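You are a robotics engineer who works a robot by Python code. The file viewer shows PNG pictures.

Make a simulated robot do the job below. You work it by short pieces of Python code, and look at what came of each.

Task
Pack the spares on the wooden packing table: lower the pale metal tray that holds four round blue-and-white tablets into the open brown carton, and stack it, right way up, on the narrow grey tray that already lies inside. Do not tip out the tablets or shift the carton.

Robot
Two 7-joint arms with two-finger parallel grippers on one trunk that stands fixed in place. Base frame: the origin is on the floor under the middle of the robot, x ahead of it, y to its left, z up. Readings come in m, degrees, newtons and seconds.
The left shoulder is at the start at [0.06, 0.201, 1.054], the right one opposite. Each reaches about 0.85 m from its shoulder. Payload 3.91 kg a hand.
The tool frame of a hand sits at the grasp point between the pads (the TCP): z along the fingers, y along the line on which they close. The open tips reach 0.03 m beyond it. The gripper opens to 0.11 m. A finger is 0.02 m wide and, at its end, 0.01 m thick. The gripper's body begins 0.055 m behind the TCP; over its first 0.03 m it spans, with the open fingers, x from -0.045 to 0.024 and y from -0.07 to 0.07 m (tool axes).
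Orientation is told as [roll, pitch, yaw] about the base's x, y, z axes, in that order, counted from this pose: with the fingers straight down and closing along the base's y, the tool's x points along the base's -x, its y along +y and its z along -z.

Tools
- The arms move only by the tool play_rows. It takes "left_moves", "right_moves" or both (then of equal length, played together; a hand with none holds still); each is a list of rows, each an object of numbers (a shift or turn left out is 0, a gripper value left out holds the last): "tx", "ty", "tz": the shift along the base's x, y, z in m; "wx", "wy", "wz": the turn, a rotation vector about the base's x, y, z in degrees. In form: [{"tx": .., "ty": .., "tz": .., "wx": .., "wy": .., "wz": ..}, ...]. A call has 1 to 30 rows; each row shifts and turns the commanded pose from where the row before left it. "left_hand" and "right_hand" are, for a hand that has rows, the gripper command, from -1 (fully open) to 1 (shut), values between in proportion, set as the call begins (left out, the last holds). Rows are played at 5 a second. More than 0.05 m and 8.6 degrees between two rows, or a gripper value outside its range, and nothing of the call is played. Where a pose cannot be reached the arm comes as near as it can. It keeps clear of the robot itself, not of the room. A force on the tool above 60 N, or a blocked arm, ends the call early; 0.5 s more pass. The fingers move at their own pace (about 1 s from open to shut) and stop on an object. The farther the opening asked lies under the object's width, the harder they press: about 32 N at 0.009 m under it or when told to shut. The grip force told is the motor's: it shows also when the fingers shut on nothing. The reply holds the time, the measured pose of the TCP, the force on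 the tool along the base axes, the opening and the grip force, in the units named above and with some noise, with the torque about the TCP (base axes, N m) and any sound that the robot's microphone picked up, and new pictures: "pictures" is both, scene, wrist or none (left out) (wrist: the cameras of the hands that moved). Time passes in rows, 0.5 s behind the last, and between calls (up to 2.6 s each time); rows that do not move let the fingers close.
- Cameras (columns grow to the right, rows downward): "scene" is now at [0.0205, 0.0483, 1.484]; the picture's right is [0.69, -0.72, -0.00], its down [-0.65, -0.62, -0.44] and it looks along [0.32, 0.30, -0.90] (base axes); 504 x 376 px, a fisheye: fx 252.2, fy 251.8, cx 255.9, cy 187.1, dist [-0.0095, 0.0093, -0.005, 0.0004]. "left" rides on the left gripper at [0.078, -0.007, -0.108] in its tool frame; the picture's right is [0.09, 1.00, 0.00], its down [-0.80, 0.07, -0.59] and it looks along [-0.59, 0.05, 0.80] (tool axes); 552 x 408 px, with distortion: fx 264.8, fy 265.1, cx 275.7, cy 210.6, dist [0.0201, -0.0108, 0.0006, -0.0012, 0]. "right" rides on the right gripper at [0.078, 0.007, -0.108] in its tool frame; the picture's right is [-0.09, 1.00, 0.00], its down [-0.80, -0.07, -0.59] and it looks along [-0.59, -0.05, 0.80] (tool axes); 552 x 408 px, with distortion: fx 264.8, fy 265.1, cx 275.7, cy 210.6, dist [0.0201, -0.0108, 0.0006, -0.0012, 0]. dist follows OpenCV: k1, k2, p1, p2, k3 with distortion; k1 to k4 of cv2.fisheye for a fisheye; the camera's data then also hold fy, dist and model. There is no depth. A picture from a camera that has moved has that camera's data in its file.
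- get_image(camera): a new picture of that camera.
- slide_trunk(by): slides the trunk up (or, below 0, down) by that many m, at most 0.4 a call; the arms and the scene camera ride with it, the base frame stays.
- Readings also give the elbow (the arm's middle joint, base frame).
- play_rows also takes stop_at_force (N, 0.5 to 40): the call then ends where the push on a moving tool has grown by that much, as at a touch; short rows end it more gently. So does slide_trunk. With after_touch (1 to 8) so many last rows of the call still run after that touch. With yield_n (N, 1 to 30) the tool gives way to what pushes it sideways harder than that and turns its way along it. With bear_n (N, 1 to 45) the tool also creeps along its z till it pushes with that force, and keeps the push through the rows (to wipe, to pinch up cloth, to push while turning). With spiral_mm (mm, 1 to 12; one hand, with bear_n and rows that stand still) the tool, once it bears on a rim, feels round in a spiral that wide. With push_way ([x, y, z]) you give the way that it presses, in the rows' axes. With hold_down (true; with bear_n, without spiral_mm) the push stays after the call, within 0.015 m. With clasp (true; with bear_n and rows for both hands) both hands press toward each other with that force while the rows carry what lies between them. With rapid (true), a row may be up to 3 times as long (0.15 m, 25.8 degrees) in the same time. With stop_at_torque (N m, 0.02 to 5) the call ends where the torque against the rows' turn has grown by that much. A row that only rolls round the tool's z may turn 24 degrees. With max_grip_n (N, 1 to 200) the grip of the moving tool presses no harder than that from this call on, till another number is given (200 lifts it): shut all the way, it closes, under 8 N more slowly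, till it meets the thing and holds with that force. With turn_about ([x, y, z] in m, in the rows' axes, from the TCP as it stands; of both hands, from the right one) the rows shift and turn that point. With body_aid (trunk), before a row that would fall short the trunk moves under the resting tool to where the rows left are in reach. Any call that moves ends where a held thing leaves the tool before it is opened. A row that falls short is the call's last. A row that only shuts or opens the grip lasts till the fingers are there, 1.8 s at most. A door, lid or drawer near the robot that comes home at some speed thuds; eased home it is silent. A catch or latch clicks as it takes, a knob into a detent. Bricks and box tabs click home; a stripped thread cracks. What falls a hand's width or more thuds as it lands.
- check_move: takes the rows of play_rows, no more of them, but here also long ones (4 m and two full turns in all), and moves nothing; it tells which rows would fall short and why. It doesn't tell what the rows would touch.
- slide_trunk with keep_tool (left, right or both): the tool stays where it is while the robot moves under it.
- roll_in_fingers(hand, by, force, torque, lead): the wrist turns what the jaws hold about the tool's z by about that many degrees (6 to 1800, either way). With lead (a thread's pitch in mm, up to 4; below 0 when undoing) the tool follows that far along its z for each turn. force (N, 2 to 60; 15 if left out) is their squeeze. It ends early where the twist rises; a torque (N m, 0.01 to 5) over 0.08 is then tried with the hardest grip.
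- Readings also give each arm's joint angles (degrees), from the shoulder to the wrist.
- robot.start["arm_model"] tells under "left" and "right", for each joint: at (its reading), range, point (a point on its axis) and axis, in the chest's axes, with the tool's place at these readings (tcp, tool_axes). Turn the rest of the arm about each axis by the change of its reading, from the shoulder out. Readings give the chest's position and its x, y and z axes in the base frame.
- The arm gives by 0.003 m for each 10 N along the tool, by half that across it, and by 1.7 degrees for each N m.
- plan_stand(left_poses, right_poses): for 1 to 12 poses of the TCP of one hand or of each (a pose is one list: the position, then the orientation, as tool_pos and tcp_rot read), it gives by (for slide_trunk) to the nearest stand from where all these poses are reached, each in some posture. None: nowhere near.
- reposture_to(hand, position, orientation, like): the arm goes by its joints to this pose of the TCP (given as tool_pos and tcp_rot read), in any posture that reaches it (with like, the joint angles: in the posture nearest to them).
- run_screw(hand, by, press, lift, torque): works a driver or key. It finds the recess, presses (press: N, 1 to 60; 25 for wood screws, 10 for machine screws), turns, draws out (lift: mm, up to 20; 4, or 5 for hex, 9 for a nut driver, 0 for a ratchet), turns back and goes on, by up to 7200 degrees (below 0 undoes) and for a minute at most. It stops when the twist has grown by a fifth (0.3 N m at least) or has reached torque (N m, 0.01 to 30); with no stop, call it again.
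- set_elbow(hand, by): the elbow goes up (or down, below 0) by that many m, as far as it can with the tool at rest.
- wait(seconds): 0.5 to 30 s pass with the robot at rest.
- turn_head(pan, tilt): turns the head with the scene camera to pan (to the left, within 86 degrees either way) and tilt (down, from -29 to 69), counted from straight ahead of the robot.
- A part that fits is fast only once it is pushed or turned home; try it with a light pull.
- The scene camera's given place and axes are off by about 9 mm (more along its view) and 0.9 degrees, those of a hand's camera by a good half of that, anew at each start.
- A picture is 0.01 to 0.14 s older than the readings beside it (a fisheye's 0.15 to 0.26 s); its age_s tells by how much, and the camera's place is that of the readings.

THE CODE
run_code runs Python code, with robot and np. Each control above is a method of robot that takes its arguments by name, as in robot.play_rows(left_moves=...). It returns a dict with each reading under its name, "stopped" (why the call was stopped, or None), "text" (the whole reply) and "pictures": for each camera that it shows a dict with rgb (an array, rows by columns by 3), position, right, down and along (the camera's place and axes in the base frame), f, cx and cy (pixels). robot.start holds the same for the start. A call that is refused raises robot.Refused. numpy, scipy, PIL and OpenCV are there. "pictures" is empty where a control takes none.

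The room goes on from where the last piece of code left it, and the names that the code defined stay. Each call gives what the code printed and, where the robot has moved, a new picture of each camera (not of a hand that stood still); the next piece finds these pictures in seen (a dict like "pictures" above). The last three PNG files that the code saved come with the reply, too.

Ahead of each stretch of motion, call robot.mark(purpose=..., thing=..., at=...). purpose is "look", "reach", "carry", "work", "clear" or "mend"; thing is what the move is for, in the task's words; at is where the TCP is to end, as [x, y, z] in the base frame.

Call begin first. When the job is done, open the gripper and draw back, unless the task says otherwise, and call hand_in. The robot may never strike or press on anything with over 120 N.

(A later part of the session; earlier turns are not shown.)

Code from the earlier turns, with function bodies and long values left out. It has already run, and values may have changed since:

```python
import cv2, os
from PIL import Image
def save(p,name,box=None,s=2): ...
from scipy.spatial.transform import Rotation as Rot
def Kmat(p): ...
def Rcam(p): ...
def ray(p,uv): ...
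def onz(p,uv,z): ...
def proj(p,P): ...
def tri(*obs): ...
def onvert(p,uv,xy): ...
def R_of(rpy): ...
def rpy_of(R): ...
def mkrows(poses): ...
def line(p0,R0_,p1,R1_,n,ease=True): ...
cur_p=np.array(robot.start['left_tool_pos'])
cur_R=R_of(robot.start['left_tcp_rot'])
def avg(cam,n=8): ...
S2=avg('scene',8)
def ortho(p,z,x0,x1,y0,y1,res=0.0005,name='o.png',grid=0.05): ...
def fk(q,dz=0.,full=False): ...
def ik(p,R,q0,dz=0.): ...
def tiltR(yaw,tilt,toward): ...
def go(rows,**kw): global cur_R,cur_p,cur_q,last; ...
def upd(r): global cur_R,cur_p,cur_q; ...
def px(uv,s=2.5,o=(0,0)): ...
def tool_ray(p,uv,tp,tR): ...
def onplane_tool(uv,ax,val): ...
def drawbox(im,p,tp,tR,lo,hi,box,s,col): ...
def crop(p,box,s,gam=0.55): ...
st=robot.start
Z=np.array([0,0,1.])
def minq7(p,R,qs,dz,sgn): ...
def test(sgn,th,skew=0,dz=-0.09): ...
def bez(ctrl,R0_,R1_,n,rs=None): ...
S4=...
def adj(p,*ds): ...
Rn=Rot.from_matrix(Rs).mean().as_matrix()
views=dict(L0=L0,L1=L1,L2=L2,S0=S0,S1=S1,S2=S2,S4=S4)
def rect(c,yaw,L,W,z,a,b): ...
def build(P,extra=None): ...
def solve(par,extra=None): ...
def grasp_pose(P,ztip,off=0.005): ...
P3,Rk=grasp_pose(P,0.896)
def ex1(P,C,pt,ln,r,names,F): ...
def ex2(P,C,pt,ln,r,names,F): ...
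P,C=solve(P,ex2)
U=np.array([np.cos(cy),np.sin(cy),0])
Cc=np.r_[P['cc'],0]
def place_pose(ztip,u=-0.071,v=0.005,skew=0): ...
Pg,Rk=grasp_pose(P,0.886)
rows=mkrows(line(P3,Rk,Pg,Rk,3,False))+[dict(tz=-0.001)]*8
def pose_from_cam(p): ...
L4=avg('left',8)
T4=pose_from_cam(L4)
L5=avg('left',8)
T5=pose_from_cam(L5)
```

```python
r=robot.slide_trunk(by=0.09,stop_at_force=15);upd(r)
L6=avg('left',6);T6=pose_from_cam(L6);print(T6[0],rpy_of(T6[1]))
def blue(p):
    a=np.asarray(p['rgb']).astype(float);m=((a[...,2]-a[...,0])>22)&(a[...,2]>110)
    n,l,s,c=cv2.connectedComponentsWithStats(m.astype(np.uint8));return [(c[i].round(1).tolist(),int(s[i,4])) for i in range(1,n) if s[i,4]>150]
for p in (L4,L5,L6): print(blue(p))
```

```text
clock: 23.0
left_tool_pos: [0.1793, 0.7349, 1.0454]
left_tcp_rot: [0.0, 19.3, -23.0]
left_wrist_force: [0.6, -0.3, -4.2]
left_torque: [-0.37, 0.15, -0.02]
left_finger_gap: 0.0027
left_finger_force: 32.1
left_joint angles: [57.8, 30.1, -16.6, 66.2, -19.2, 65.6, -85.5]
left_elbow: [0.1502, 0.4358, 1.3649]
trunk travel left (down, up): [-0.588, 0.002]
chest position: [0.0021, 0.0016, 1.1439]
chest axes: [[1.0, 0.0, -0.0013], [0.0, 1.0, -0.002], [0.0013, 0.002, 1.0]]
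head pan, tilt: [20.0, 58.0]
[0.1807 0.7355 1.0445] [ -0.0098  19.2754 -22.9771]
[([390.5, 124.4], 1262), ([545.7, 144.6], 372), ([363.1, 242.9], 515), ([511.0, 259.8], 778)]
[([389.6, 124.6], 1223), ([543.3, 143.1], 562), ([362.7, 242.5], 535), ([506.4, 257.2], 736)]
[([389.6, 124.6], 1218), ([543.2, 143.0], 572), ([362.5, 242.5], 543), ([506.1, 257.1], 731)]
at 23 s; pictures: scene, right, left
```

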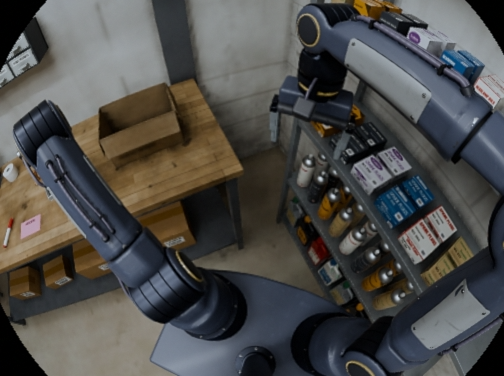

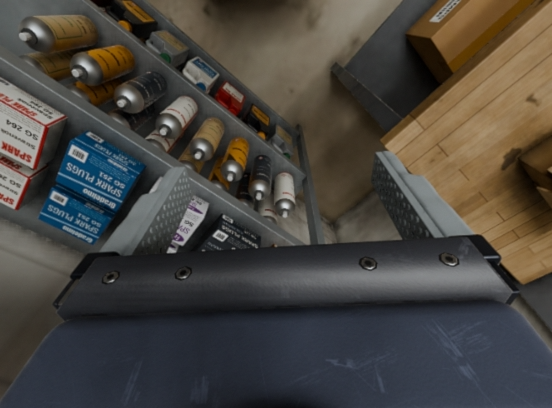

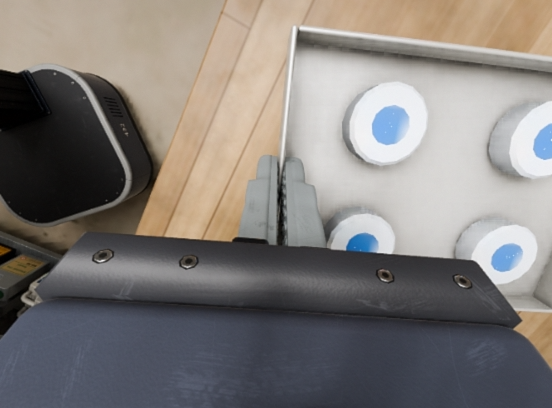

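```python
# tray in the tool frame (as gripped)
ty=P['ty'][0];e=np.array([np.cos(ty),np.sin(ty),0])
Tg=(np.array([0.1807,0.7356,0.9146]),T4[1])
trayW=np.array([rect(P['tc']+0.001*e[:2],ty,0.2015,0.1515,z,a,b) for z in (0.877,0.896) for a,b in ((-1,-1),(1,-1),(1,1),(-1,1))])
trayT=(trayW-Tg[0])@Tg[1];cT=trayT.mean(0);print(trayT)
Pa,Ra=place_pose(1.075,v=0.0)
c0=T6[0]+Rk@cT;c1=Pa+Ra@cT
n=30;t=np.linspace(0,1,n+1)
sm=lambda x:0.5-0.5*np.cos(np.pi*np.clip(x,0,1))
w=Rot.from_matrix(Ra@Rk.T).as_rotvec();print(np.degrees(w))
path=[]
for a in t:
    s=sm((a-0.1)/0.9);R=Rot.from_rotvec(w*s).as_matrix()@Rk
    c=c0+(c1-c0)*s;c[2]=c0[2]+(c1[2]-c0[2]+0.008)*sm(a/0.3)-0.008*sm((a-0.6)/0.4)
    path.append((c-R@cT,R))
for p,R in path[::2]:
    W=trayT[:4]@R.T+p;print(p,'max u',((W-Cc)@U).max().round(3),'bottom',W[:,2].min().round(3))
rows=mkrows(path);t_=robot.check_move(left_moves=rows)['text'];print(t_)
```

```text
[[-0.0788 -0.0014  0.0123]
 [-0.078   0.2001  0.0122]
 [ 0.065   0.1995  0.0621]
 [ 0.0643 -0.002   0.0622]
 [-0.0725 -0.0015 -0.0056]
 [-0.0718  0.2    -0.0057]
 [ 0.0713  0.1995  0.0442]
 [ 0.0705 -0.002   0.0443]]
[  -0.       -0.     -112.0402]
[0.1807 0.7355 1.0445] max u -0.226 bottom 1.007
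[0.1807 0.7355 1.0523] max u -0.226 bottom 1.014
[0.1812 0.7352 1.0721] max u -0.225 bottom 1.034
[0.1856 0.7325 1.0947] max u -0.219 bottom 1.057
[0.1943 0.7281 1.1093] max u -0.208 bottom 1.071
[0.2077 0.7234 1.1114] max u -0.194 bottom 1.073
[0.2263 0.7198 1.1114] max u -0.158 bottom 1.073
[0.2505 0.7183 1.1114] max u -0.102 bottom 1.073
[0.2806 0.7192 1.1114] max u -0.047 bottom 1.073
[0.3159 0.7216 1.1114] max u 0.003 bottom 1.073
[0.3545 0.7243 1.1108] max u 0.045 bottom 1.073
[0.3934 0.7263 1.1094] max u 0.077 bottom 1.071
[0.4289 0.727  1.1074] max u 0.101 bottom 1.069
[0.4573 0.7267 1.1054] max u 0.117 bottom 1.067
[0.4756 0.7261 1.1039] max u 0.126 bottom 1.066
[0.482  0.7258 1.1034] max u 0.129 bottom 1.065
every row is in reach
at 23 s; pictures: scene
```

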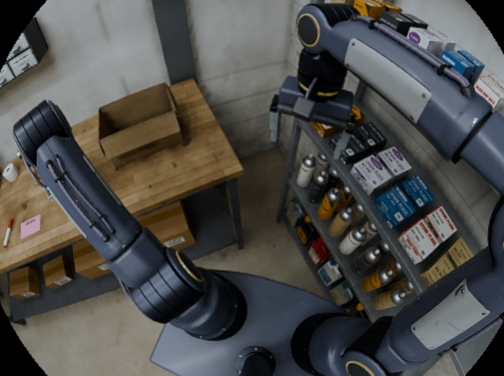

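```python
go(rows)
L7=avg('left',10);T7=pose_from_cam(L7);print(T7[0],rpy_of(T7[1]),'aim',Pa,rpy_of(Ra));print(blue(L7))
S7=avg('scene',8)
Image.fromarray(crop(L7,(0,0,552,408),2.5,0.8)).save('a.png')
Image.fromarray(crop(S7,(70,30,220,180),8,0.7)).save('b.png')
```

```text
clock: 29.5
left_tool_pos: [0.4818, 0.7271, 1.1034]
left_tcp_rot: [-0.2, 19.2, -134.7]
left_wrist_force: [0.1, -0.2, -4.0]
left_torque: [0.26, 0.31, 0.01]
left_finger_gap: 0.0027
left_finger_force: 32.1
left_joint angles: [60.2, 48.8, 48.9, 33.1, -55.3, 75.1, -172.2]
left_elbow: [0.1861, 0.4873, 1.2744]
left joints allow a turn about the tool's z of: [0.0, -350.0]
trunk travel left (down, up): [-0.588, 0.002]
chest position: [0.0009, 0.0024, 1.1423]
chest axes: [[1.0, 0.0001, -0.002], [-0.0001, 1.0, -0.0022], [0.002, 0.0022, 1.0]]
head pan, tilt: [20.0, 58.0]
[0.4815 0.7263 1.1026] [  -0.1195   19.2799 -134.7366] aim [0.482  0.7258 1.1034] [   0.       19.     -134.7993]
[([17.0, 84.4], 2010), ([389.8, 124.6], 1258), ([543.2, 142.9], 585), ([365.5, 245.6], 274), ([506.2, 257.1], 752)]
at 30 s; pictures: scene, left, a.png, b.png
```

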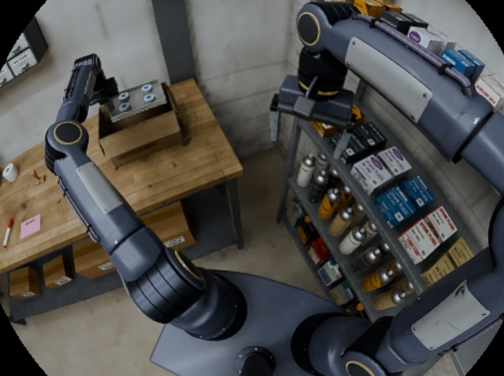

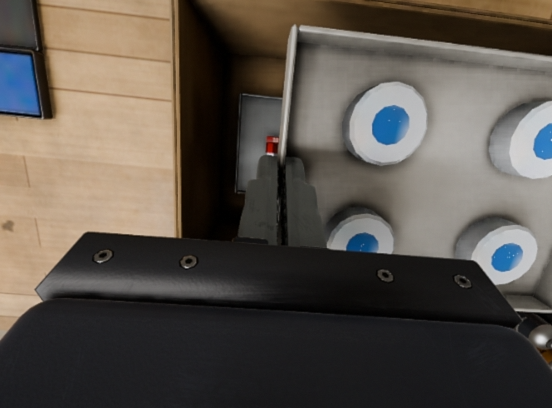

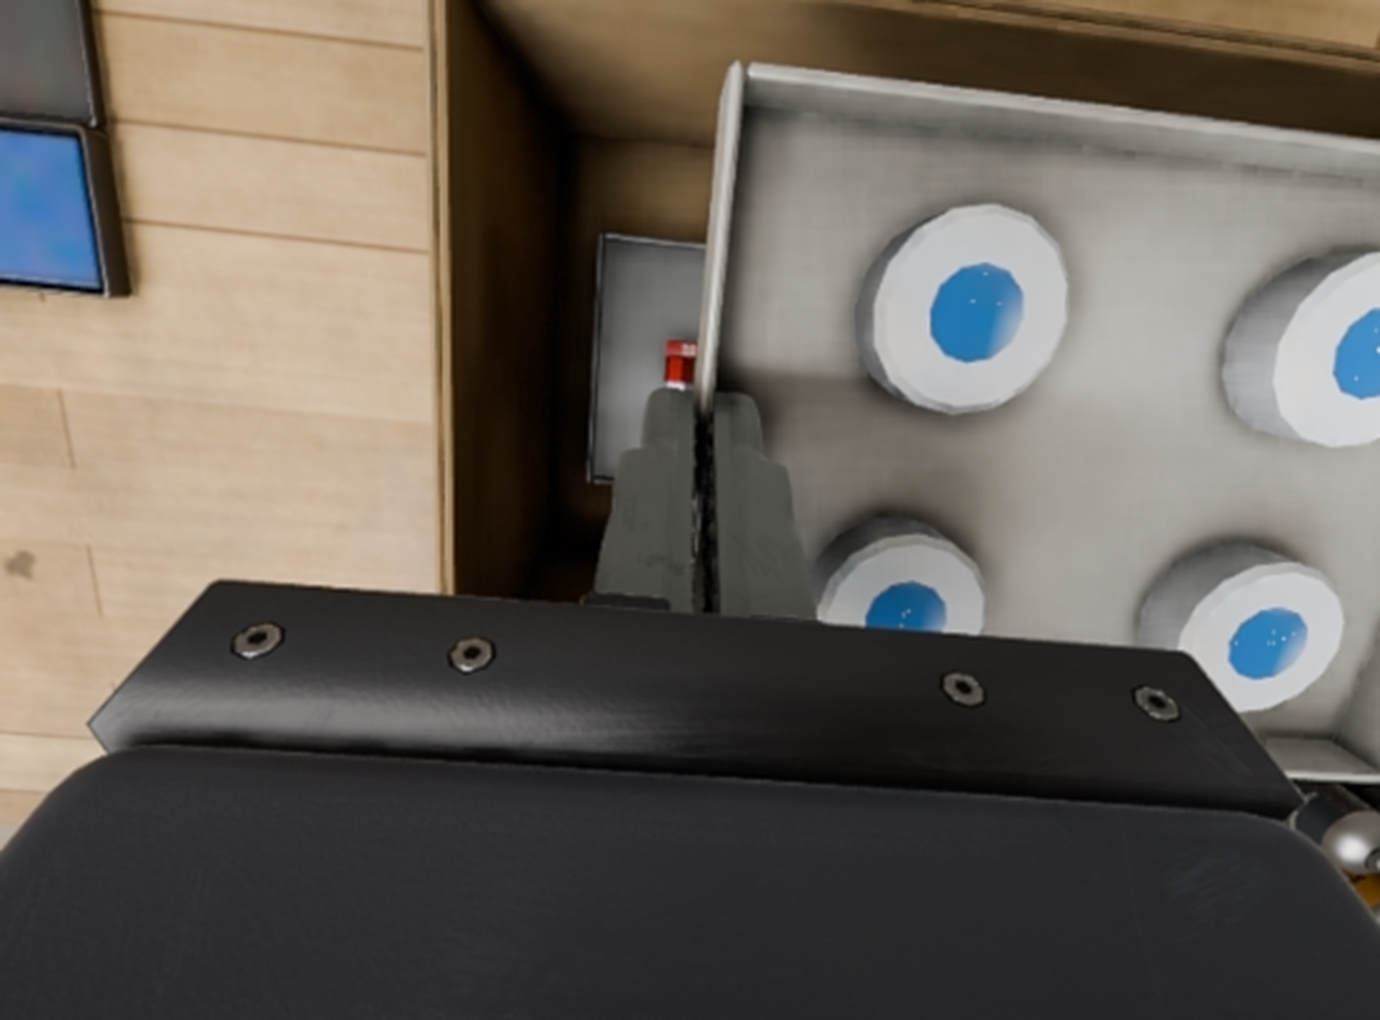

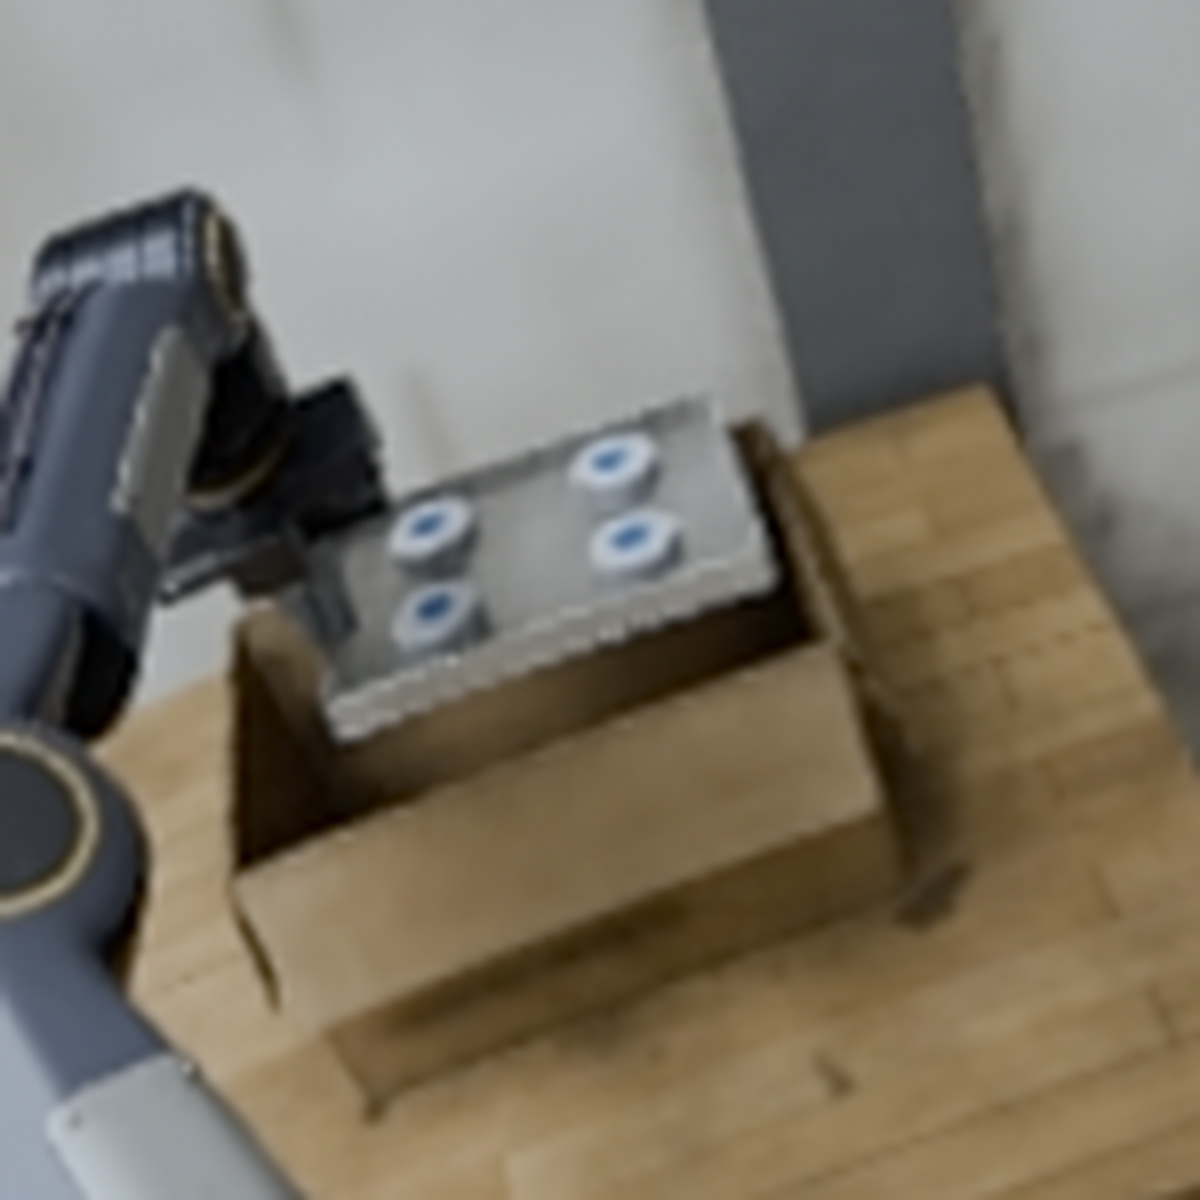

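```python
views['L7']=L7;P['vL7']=np.zeros(6);views['S7']=S7;P['vS7']=np.zeros(6)
def ex3(P,C,pt,ln,r,names,F):
    ex2(P,C,pt,ln,r,names,F);c=F['c'];g=F['g'];cz=P['cz'][0];gz=P['gz'][0];fz=P['zt'][0]+.004
    pt('L7',g(-1,1,gz),px((600,232)),.7,'g');pt('L7',g(-1,-1,gz),px((587,484)),.7,'g')
    for uv in ((446,0),(455,590)): ln('L7',c(-1,1,cz),c(-1,-1,cz),px(uv),.8,'left')
    for uv in ((850,3),(1378,72)): ln('L7',c(-1,1,cz),c(1,1,cz),px(uv),1.5,'far')
    ln('L7',c(-1,1,fz),c(1,1,fz),px((705,147)),1,'farfloor');pt('L7',c(-1,1,fz),px((570,133)),2,'floorc')
    for ab,uv in (((-1,-1),(236,880)),((-1,1),(240,620)),((1,1),(758,420)),((1,-1),(828,640))): pt('S7',c(*ab,cz,0.003),px(uv,8,(70,30)),.8,'c')
P,C=solve(P,ex3)
cy=P['cy'][0];U=np.array([np.cos(cy),np.sin(cy),0]);V=np.cross(Z,U);Cc=np.r_[P['cc'],0];M=np.stack([U,V,Z],1)
W=trayT@T7[1].T+T7[0];print('tray',(W-Cc)@M);print('tip',(T7[0]+T7[1][:,2]*.03-Cc)@M,'half',P['cL']/2,P['cW']/2,'grey',(np.r_[P['gc'],0]-Cc)@M)
for n,uv in dict(bodyL2=(88,722),bodyR2=(1303,802),blueL3=(0,870),blueR3=(1380,905),bL=(215,582),bR=(1190,652)).items():
    o,d=ray(C['T'],px(uv));print(n,o+d*(0.024-o[0])/d[0])
im=crop(S7,(70,30,220,180),8,0.7)
for X in list(W[4:])+[rect(P['cc'],cy,P['cL'][0],P['cW'][0],P['cz'][0],a,b) for a in (-1,1) for b in (-1,1)]:
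    q=(proj(C['S7'],X)[0]+.5-[70,30])*8;cv2.drawMarker(im,tuple(q.astype(int)),(255,0,0),cv2.MARKER_CROSS,14)
Image.fromarray(im).save('a.png')
```

```text
cost 35.55965237877565 [('L2 tf', [2.2, -0.9])]
h [-0.001   0.0035  0.003  -0.0026 -0.0051 -0.0108] [0.0006 0.0006 0.0009 0.0029 0.003  0.0028]
s [-0.     -0.0026  0.0043  0.0056  0.0089  0.0012] [0.0025 0.0028 0.0029 0.0039 0.0034 0.0025]
zt [0.8774] [0.0016]
tyaw [-0.7856] [0.003]
seam [0.5423 0.5715 0.614 ] [0.0014 0.0012 0.0012]
cc [0.5388 0.6824] [0.001  0.0011]
cy [-0.7834] [0.0041]
cL [0.2783] [0.0016]
cW [0.2004] [0.0014]
cz [1.0386] [0.0017]
tc [0.2133 0.8278] [0.001  0.0011]
ty [1.1733] [0.0034]
tL [0.1979] [0.0015]
tW [0.1481] [0.0012]
tz [0.8952] [0.0016]
bz [0.8979] [0.0018]
b1 [0.1634 0.7997] [0.0008 0.001 ]
b2 [0.1984 0.8831] [0.001  0.0015]
b3 [0.2629 0.8554] [0.0013 0.0014]
b4 [0.2277 0.7725] [0.0014 0.0022]
fw [0.0094] [0.0003]
gc [0.5382 0.682 ] [0.0014 0.001 ]
gy [-0.7825] [0.005]
gL [0.2348] [0.0022]
gW [0.1189] [0.0011]
gz [0.8957] [0.0026]
tray [[-0.0729 -0.0796  1.0649]
 [ 0.1286 -0.0783  1.0649]
 [ 0.1276  0.0732  1.0651]
 [-0.0739  0.0719  1.0651]
 [-0.0729 -0.0796  1.0839]
 [ 0.1286 -0.0783  1.0839]
 [ 0.1276  0.0732  1.0841]
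 [-0.0739  0.0719  1.0841]]
tip [-0.0717  0.0006  1.0743] half [0.1392] [0.1002] grey [-0.0002 -0.0007  0.    ]
bodyL2 [ 0.024  -0.0522 -0.074 ]
bodyR2 [ 0.024   0.0512 -0.0742]
blueL3 [ 0.024  -0.0496 -0.0858]
blueR3 [ 0.024   0.051  -0.0829]
bL [ 0.024  -0.0519 -0.0569]
bR [ 0.024   0.0518 -0.0565]
at 30 s; pictures: a.png
```

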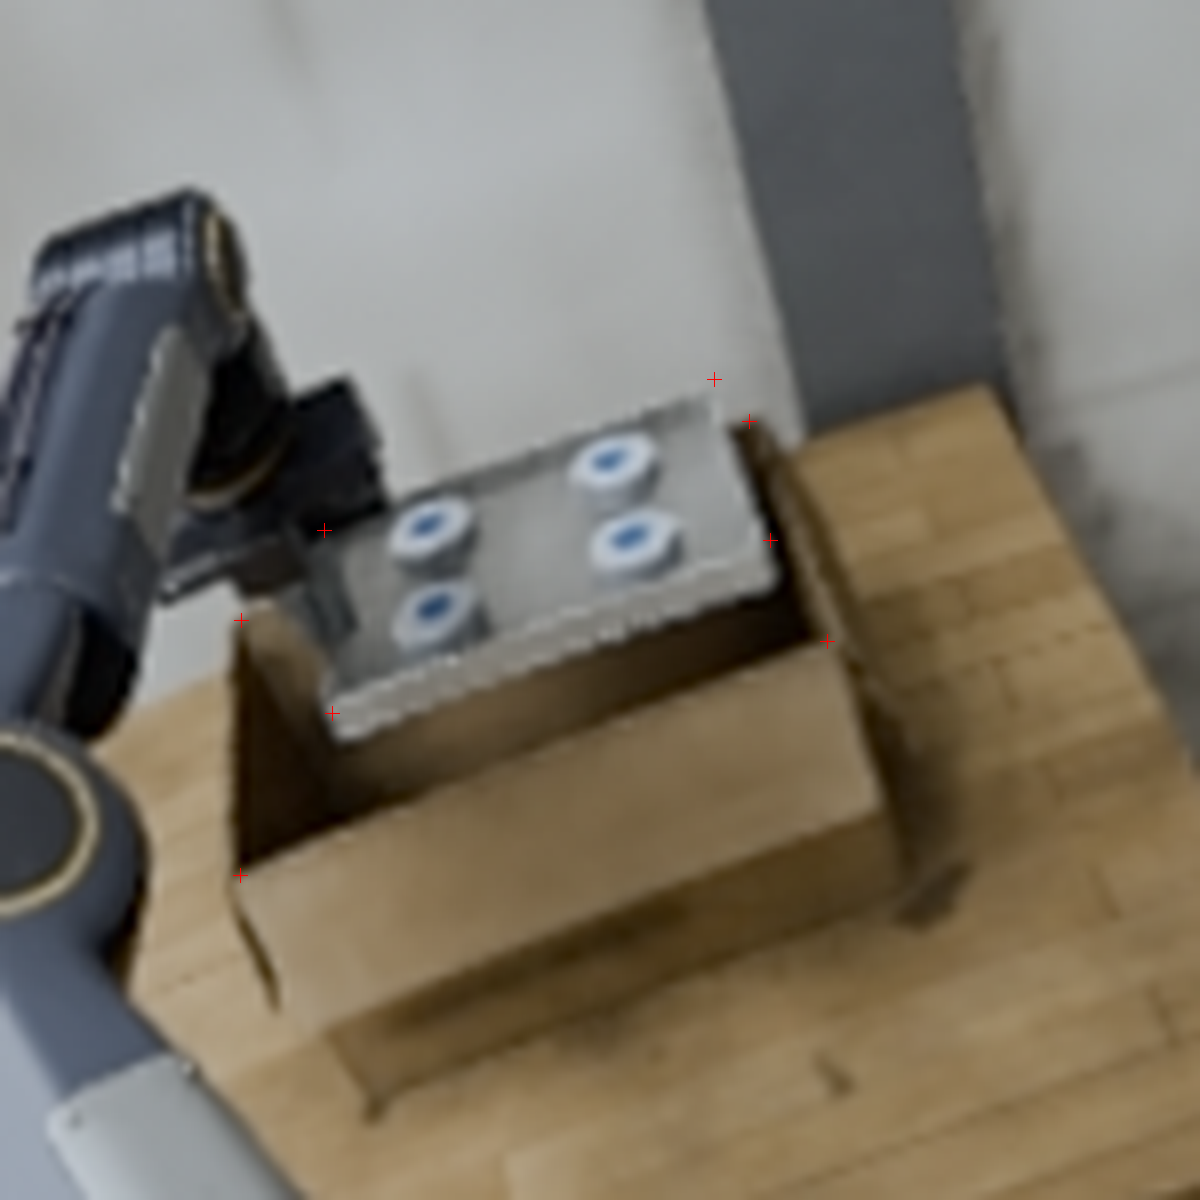

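```python
d=-0.0075*U+0.003*V-0.097*Z
rows=mkrows(line(np.zeros(3),Ra,d,Ra,14));t_=robot.check_move(left_moves=rows+[dict(tz=-0.04),dict(tz=-0.04)])['text'];print(t_)
if t_.startswith('every'):
    go(rows,stop_at_force=3)
    L8=avg('left',10);T8=pose_from_cam(L8);print(T8[0],rpy_of(T8[1]));print(blue(L8))
    print('tip',(T8[0]+T8[1][:,2]*.03-Cc)@M)
    S8=avg('scene',8)
    Image.fromarray(crop(L8,(0,0,552,408),2.5,0.7)).save('a.png')
    Image.fromarray(crop(S8,(70,50,200,180),8,0.6)).save('b.png')
```

```text
every row is in reach
clock: 34.9
left_tool_pos: [0.4781, 0.7335, 1.0067]
left_tcp_rot: [0.2, 19.2, -135.1]
left_wrist_force: [-0.1, 0.7, -4.1]
left_torque: [0.3, 0.34, -0.01]
left_finger_gap: 0.0027
left_finger_force: 32.1
left_joint angles: [65.4, 54.8, 48.9, 41.0, -57.7, 63.9, -169.6]
left_elbow: [0.1728, 0.5023, 1.2371]
left joints allow a turn about the tool's z of: [0.0, -360.0]
trunk travel left (down, up): [-0.588, 0.002]
chest position: [0.0015, 0.0024, 1.142]
chest axes: [[1.0, 0.0, -0.0019], [0.0, 1.0, -0.0021], [0.0019, 0.0021, 1.0]]
head pan, tilt: [20.0, 58.0]
[0.4784 0.7328 1.0058] [   0.2051   19.3706 -135.275 ]
[([389.8, 124.7], 1260), ([543.1, 142.9], 586), ([506.2, 257.0], 752)]
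tip [-0.0782  0.003   0.9775]
at 35 s; pictures: scene, left, a.png, b.png
```

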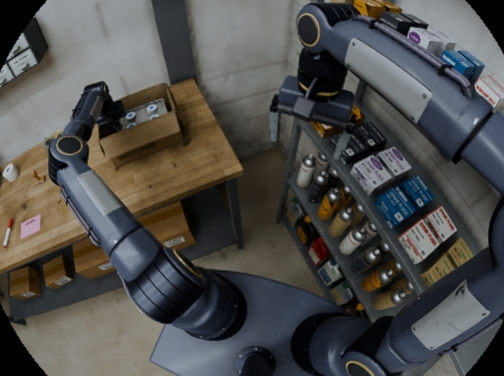

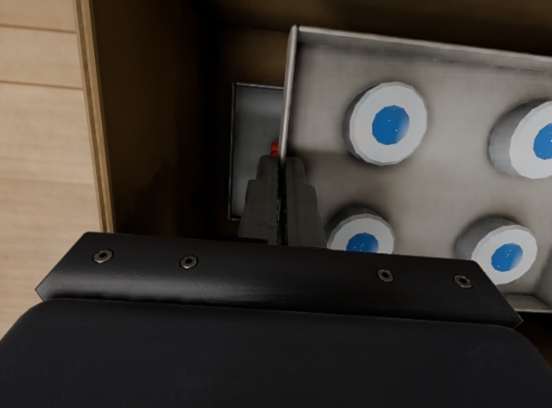

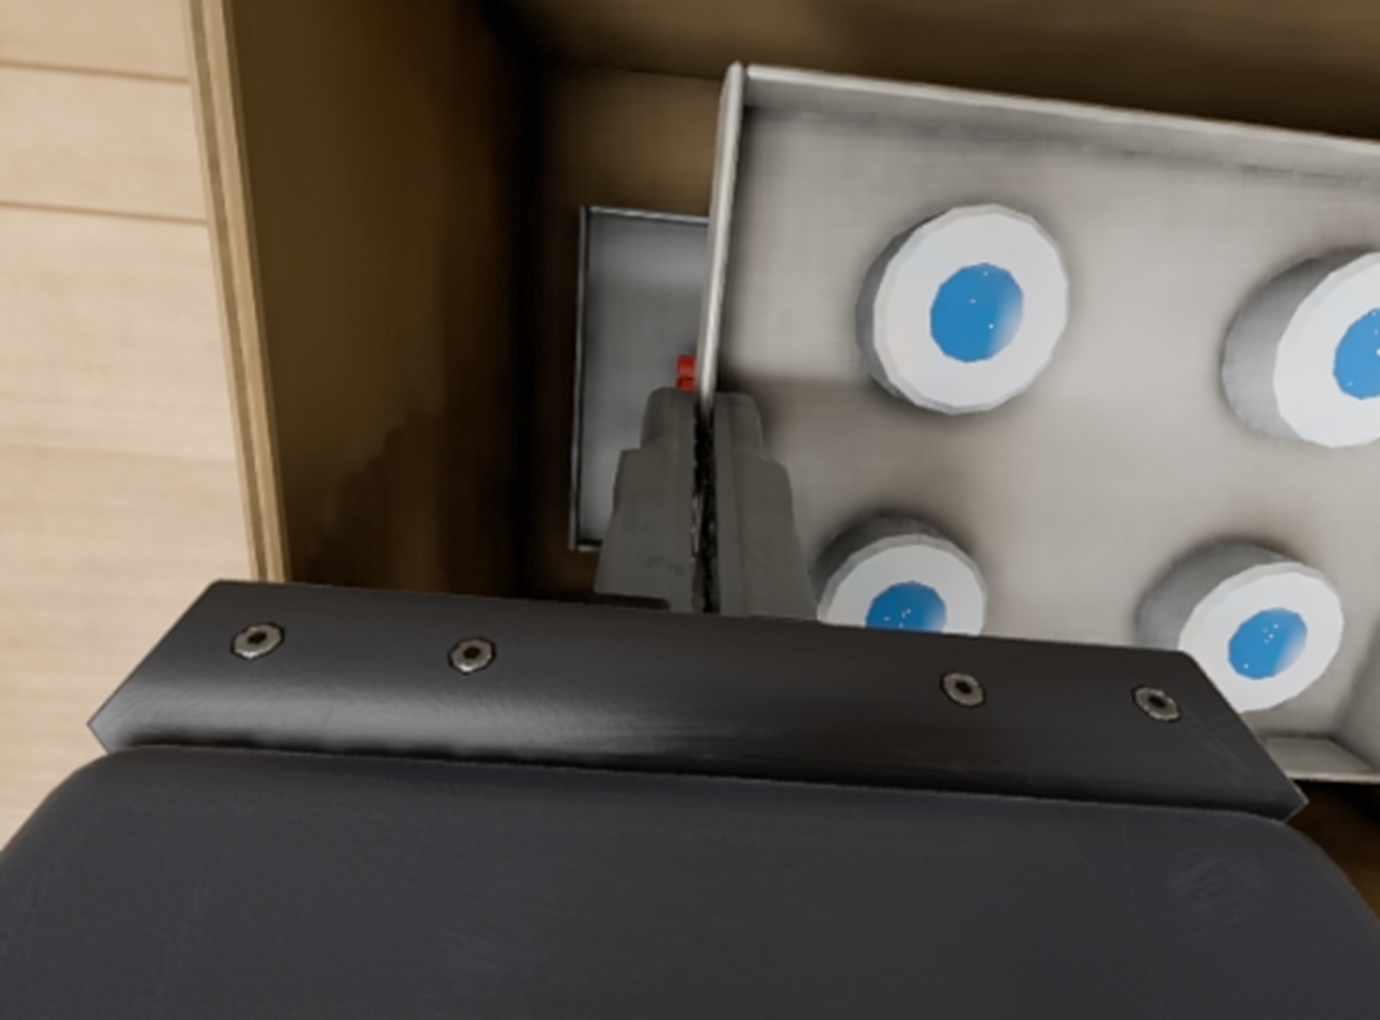

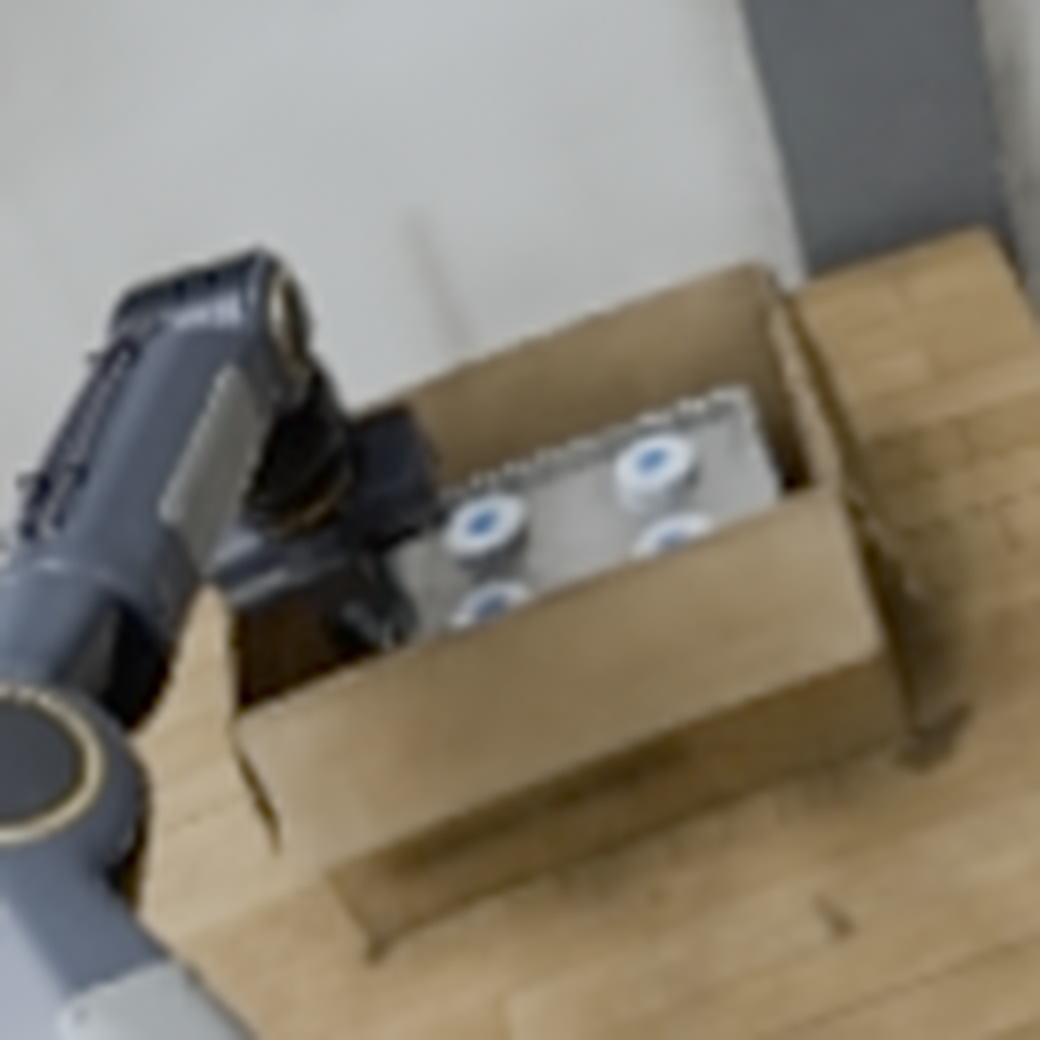

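```python
views['L8']=L8;P['vL8']=np.zeros(6)
def ex4(P,C,pt,ln,r,names,F):
    ex3(P,C,pt,ln,r,names,F);c=F['c'];g=F['g'];cz=P['cz'][0];gz=P['gz'][0];fz=P['zt'][0]+.004
    pt('L8',g(-1,1,gz),px((580,204)),.7,'g');pt('L8',g(-1,-1,gz),px((570,550)),.7,'g')
    for uv in ((230,0),(291,580)): ln('L8',c(-1,1,cz),c(-1,-1,cz),px(uv),.8,'left')
    ln('L8',c(-1,1,fz),c(1,1,fz),px((715,79)),1,'farfloor')
P,C=solve(P,ex4)
cy=P['cy'][0];U=np.array([np.cos(cy),np.sin(cy),0]);V=np.cross(Z,U);Cc=np.r_[P['cc'],0];M=np.stack([U,V,Z],1)
# wall in the tool frame, by way of the fitted camera
Rw=Rcam(C['L8'])@Rcam(C['T']).T;pw=C['L8']['position']-Rw@C['T']['position']
for b in (-1,0,1): print('wall in tool',Rw.T@(rect(P['cc'],cy,P['cL'][0],P['cW'][0],P['cz'][0],-1,b)-pw))
print('tip',(pw+Rw[:,2]*.03-Cc)@M)
box=(262,60,362,135);im=crop(S4,box,12,0.55);tp=np.array(st['right_tool_pos']);tR=R_of(st['right_tcp_rot'])
drawbox(im,C['S4'],tp,tR,(-.02,-.054,-.09),(.022,.054,-.055),box,12,(255,0,0));Image.fromarray(im).save('a.png')
box=(105,80,175,140);im=crop(S2,box,14,0.55);tp=np.array(st['left_tool_pos']);tR=R_of(st['left_tcp_rot'])
drawbox(im,C['S2'],tp,tR,(-.02,-.054,-.09),(.022,.054,-.055),box,14,(255,0,0));Image.fromarray(im).save('b.png')
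```

```text
cost 36.35182572354143 [('L2 tf', [2.2, -0.9])]
h [-0.001   0.0035  0.003  -0.0027 -0.0048 -0.011 ] [0.0006 0.0006 0.0009 0.0028 0.0029 0.0028]
s [ 0.     -0.0025  0.0045  0.0057  0.0088  0.0011] [0.0025 0.0028 0.0029 0.0038 0.0034 0.0025]
zt [0.8772] [0.0015]
tyaw [-0.7854] [0.003]
seam [0.5424 0.5717 0.6142] [0.0014 0.0012 0.0012]
cc [0.5391 0.6829] [0.0009 0.0009]
cy [-0.783] [0.0039]
cL [0.2786] [0.0016]
cW [0.201] [0.0012]
cz [1.038] [0.0015]
tc [0.2133 0.8279] [0.0009 0.001 ]
ty [1.1735] [0.0033]
tL [0.1981] [0.0014]
tW [0.1483] [0.0011]
tz [0.895] [0.0015]
bz [0.8977] [0.0018]
b1 [0.1634 0.7998] [0.0008 0.001 ]
b2 [0.1985 0.8833] [0.001  0.0015]
b3 [0.263  0.8556] [0.0013 0.0014]
b4 [0.2278 0.7726] [0.0014 0.0022]
fw [0.0094] [0.0003]
gc [0.5384 0.6824] [0.0011 0.0009]
gy [-0.782] [0.0045]
gL [0.2353] [0.002]
gW [0.1188] [0.001]
gz [0.8951] [0.0023]
wall in tool [-0.0771 -0.0605 -0.0614]
wall in tool [ 0.0177 -0.0613 -0.0281]
wall in tool [ 0.1125 -0.0622  0.0052]
tip [-0.0777  0.002   0.9776]
at 35 s; pictures: a.png, b.png
```

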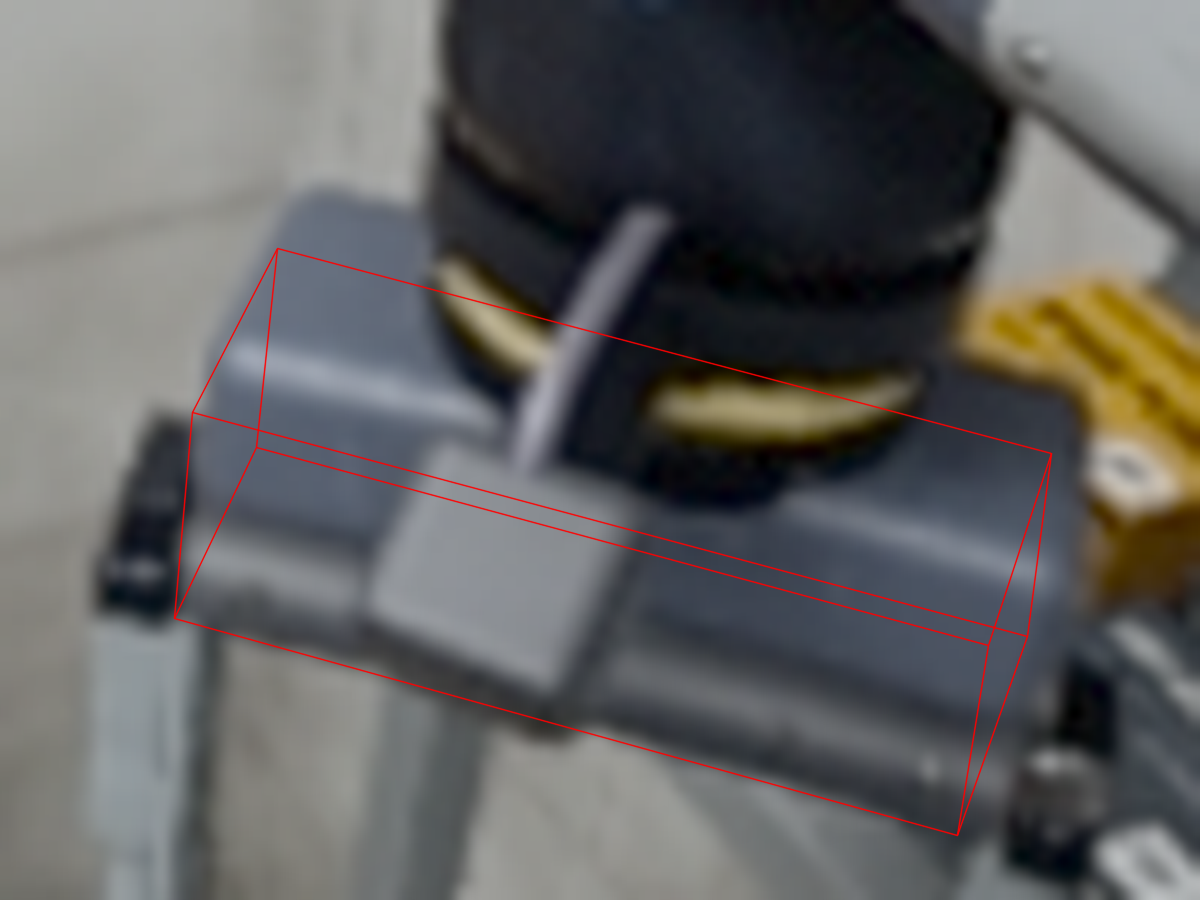

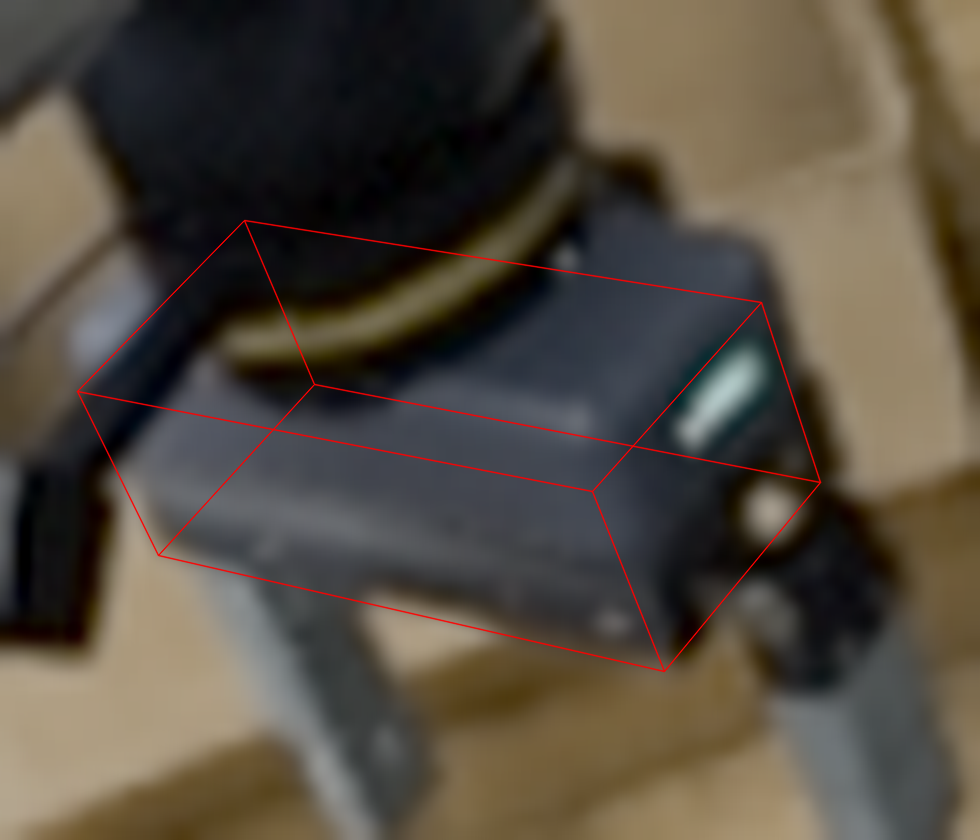

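```python
d=-0.002*U+0.002*V
zs=[0.002,0.004]+[0.005]*9+[0.004,0.003,0.002]
rows=[dict(tx=float(d[0]*z/sum(zs)),ty=float(d[1]*z/sum(zs)),tz=-z) for z in zs]+[dict(tz=-0.0015)]*4+[dict(tz=-0.001)]*12
print(sum(r['tz'] for r in rows),len(rows))
t_=robot.check_move(left_moves=rows)['text'];print(t_)
if t_.startswith('every'):
    go(rows,stop_at_force=3.2)
    L9=avg('left',10);T9=pose_from_cam(L9);print(T9[0],rpy_of(T9[1]));print(blue(L9))
    print('tip',(T9[0]+T9[1][:,2]*.03-Cc)@M)
    S9=avg('scene',8)
    Image.fromarray(crop(L9,(0,0,552,408),2.5,0.7)).save('a.png')
    Image.fromarray(crop(S9,(70,50,200,180),8,0.6)).save('b.png')
```

```text
-0.078 30
every row is in reach
clock: 41.3
left_tool_pos: [0.4776, 0.7349, 0.9337]
left_tcp_rot: [0.6, 19.1, -135.2]
left_wrist_force: [-1.4, -0.9, -3.6]
left_torque: [0.17, 0.21, -0.01]
left_finger_gap: 0.0027
left_finger_force: 32.1
left_joint angles: [66.0, 61.1, 46.2, 41.2, -58.5, 56.9, -169.3]
left_elbow: [0.1789, 0.5114, 1.206]
left joints allow a turn about the tool's z of: [0.0, -360.0]
trunk travel left (down, up): [-0.588, 0.002]
chest position: [0.0014, 0.0024, 1.142]
chest axes: [[1.0, 0.0, -0.0018], [0.0, 1.0, -0.0021], [0.0018, 0.0021, 1.0]]
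head pan, tilt: [20.0, 58.0]
stopped in row 29 (left hand): the force on the tool changed by as much as was asked; the commanded pose now lies on the row's line, as far along as the tool got
[0.4781 0.7347 0.9326] [   0.661    19.2121 -135.066 ]
[([390.1, 124.6], 1256), ([544.4, 143.5], 480), ([508.7, 258.3], 765)]
tip [-0.0794  0.0036  0.9043]
at 41 s; pictures: scene, left, a.png, b.png
```

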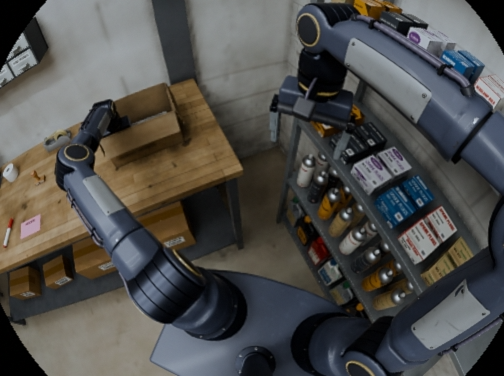

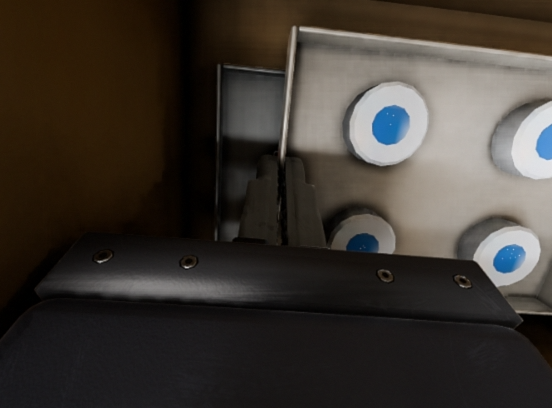

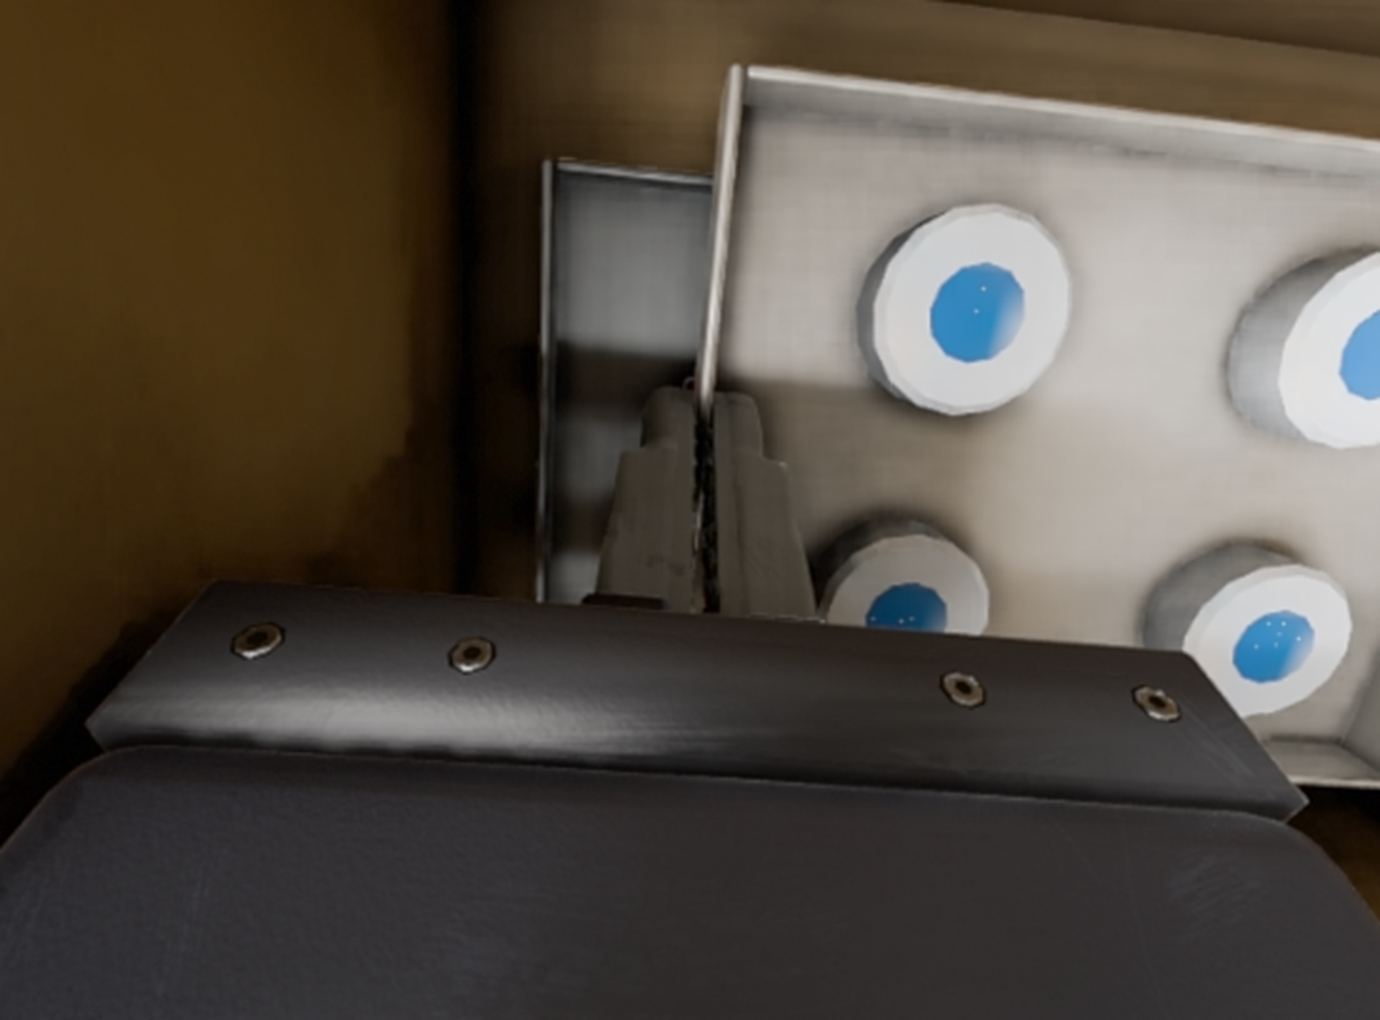

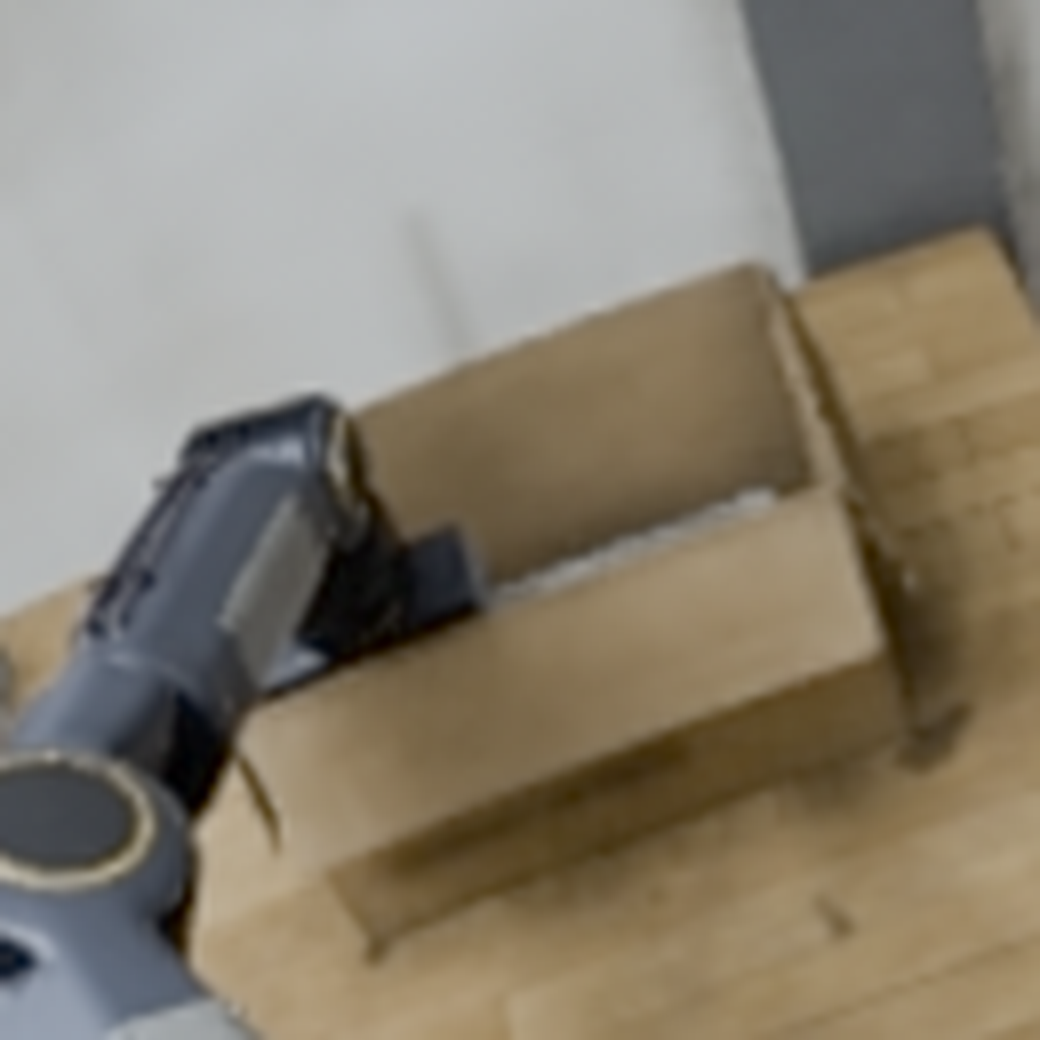

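```python
r=robot.wait(seconds=0.5);upd(r)
def shift(a,b,box):
    A=cv2.cvtColor(np.asarray(a['rgb']).astype(np.float32),cv2.COLOR_RGB2GRAY)[box[1]:box[3],box[0]:box[2]];B=cv2.cvtColor(np.asarray(b['rgb']).astype(np.float32),cv2.COLOR_RGB2GRAY)[box[1]:box[3],box[0]:box[2]]
    return cv2.findTransformECC(A,B,np.eye(2,3,dtype=np.float32),cv2.MOTION_TRANSLATION)[1][:,2]
print('carton',shift(S7,S9,(108,142,150,175)),shift(S7,S9,(160,120,192,150)),'table',shift(S7,S9,(205,150,250,190)))
c9=adj(L9,P['h'])
print('grey corner',(onz(c9,px((543,157)),P['gz'][0])-Cc)@M,'expected',(rect(P['gc'],P['gy'][0],P['gL'][0],P['gW'][0],P['gz'][0],-1,1)-Cc)@M)
print('pale corner',(onz(c9,px((737,68)),P['gz'][0]+0.018)-Cc)@M, (onz(c9,px((1375,146)),P['gz'][0]+0.018)-Cc)@M,(onz(c9,px((1375,786)),P['gz'][0]+0.018)-Cc)@M)
print((trayT@T9[1].T+T9[0]-Cc)@M)
```

```text
clock: 41.8
left_tool_pos: [0.4796, 0.7342, 0.9325]
left_tcp_rot: [0.5, 19.1, -135.3]
left_wrist_force: [-0.1, 0.4, -4.0]
left_mean force: [-0.11, -0.07, -2.93]
left_torque: [0.1, 0.04, -0.05]
left_finger_gap: 0.0027
left_finger_force: 32.6
left_joint angles: [65.8, 61.2, 46.1, 40.9, -58.6, 57.0, -169.3]
left_elbow: [0.1823, 0.5133, 1.2056]
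trunk travel left (down, up): [-0.588, 0.002]
chest position: [0.0013, 0.0023, 1.1421]
chest axes: [[1.0, 0.0, -0.0018], [0.0, 1.0, -0.002], [0.0018, 0.002, 1.0]]
head pan, tilt: [20.0, 58.0]
carton [ 0.7089 -0.069 ] [0.3007 0.2969] table [0.0156 0.326 ]
grey corner [-0.1178  0.0583  0.8951] expected [-0.1178  0.0585  0.8951]
pale corner [-0.0787  0.0732  0.9131] [0.0502 0.0722 0.9131] [ 0.1122 -0.0771  0.9131]
[[-0.0813 -0.0766  0.895 ]
 [ 0.1202 -0.0774  0.8976]
 [ 0.1207  0.0741  0.8976]
 [-0.0807  0.0749  0.895 ]
 [-0.0816 -0.0766  0.914 ]
 [ 0.1199 -0.0773  0.9166]
 [ 0.1205  0.0742  0.9166]
 [-0.081   0.0749  0.914 ]]
at 42 s; pictures: scene
```

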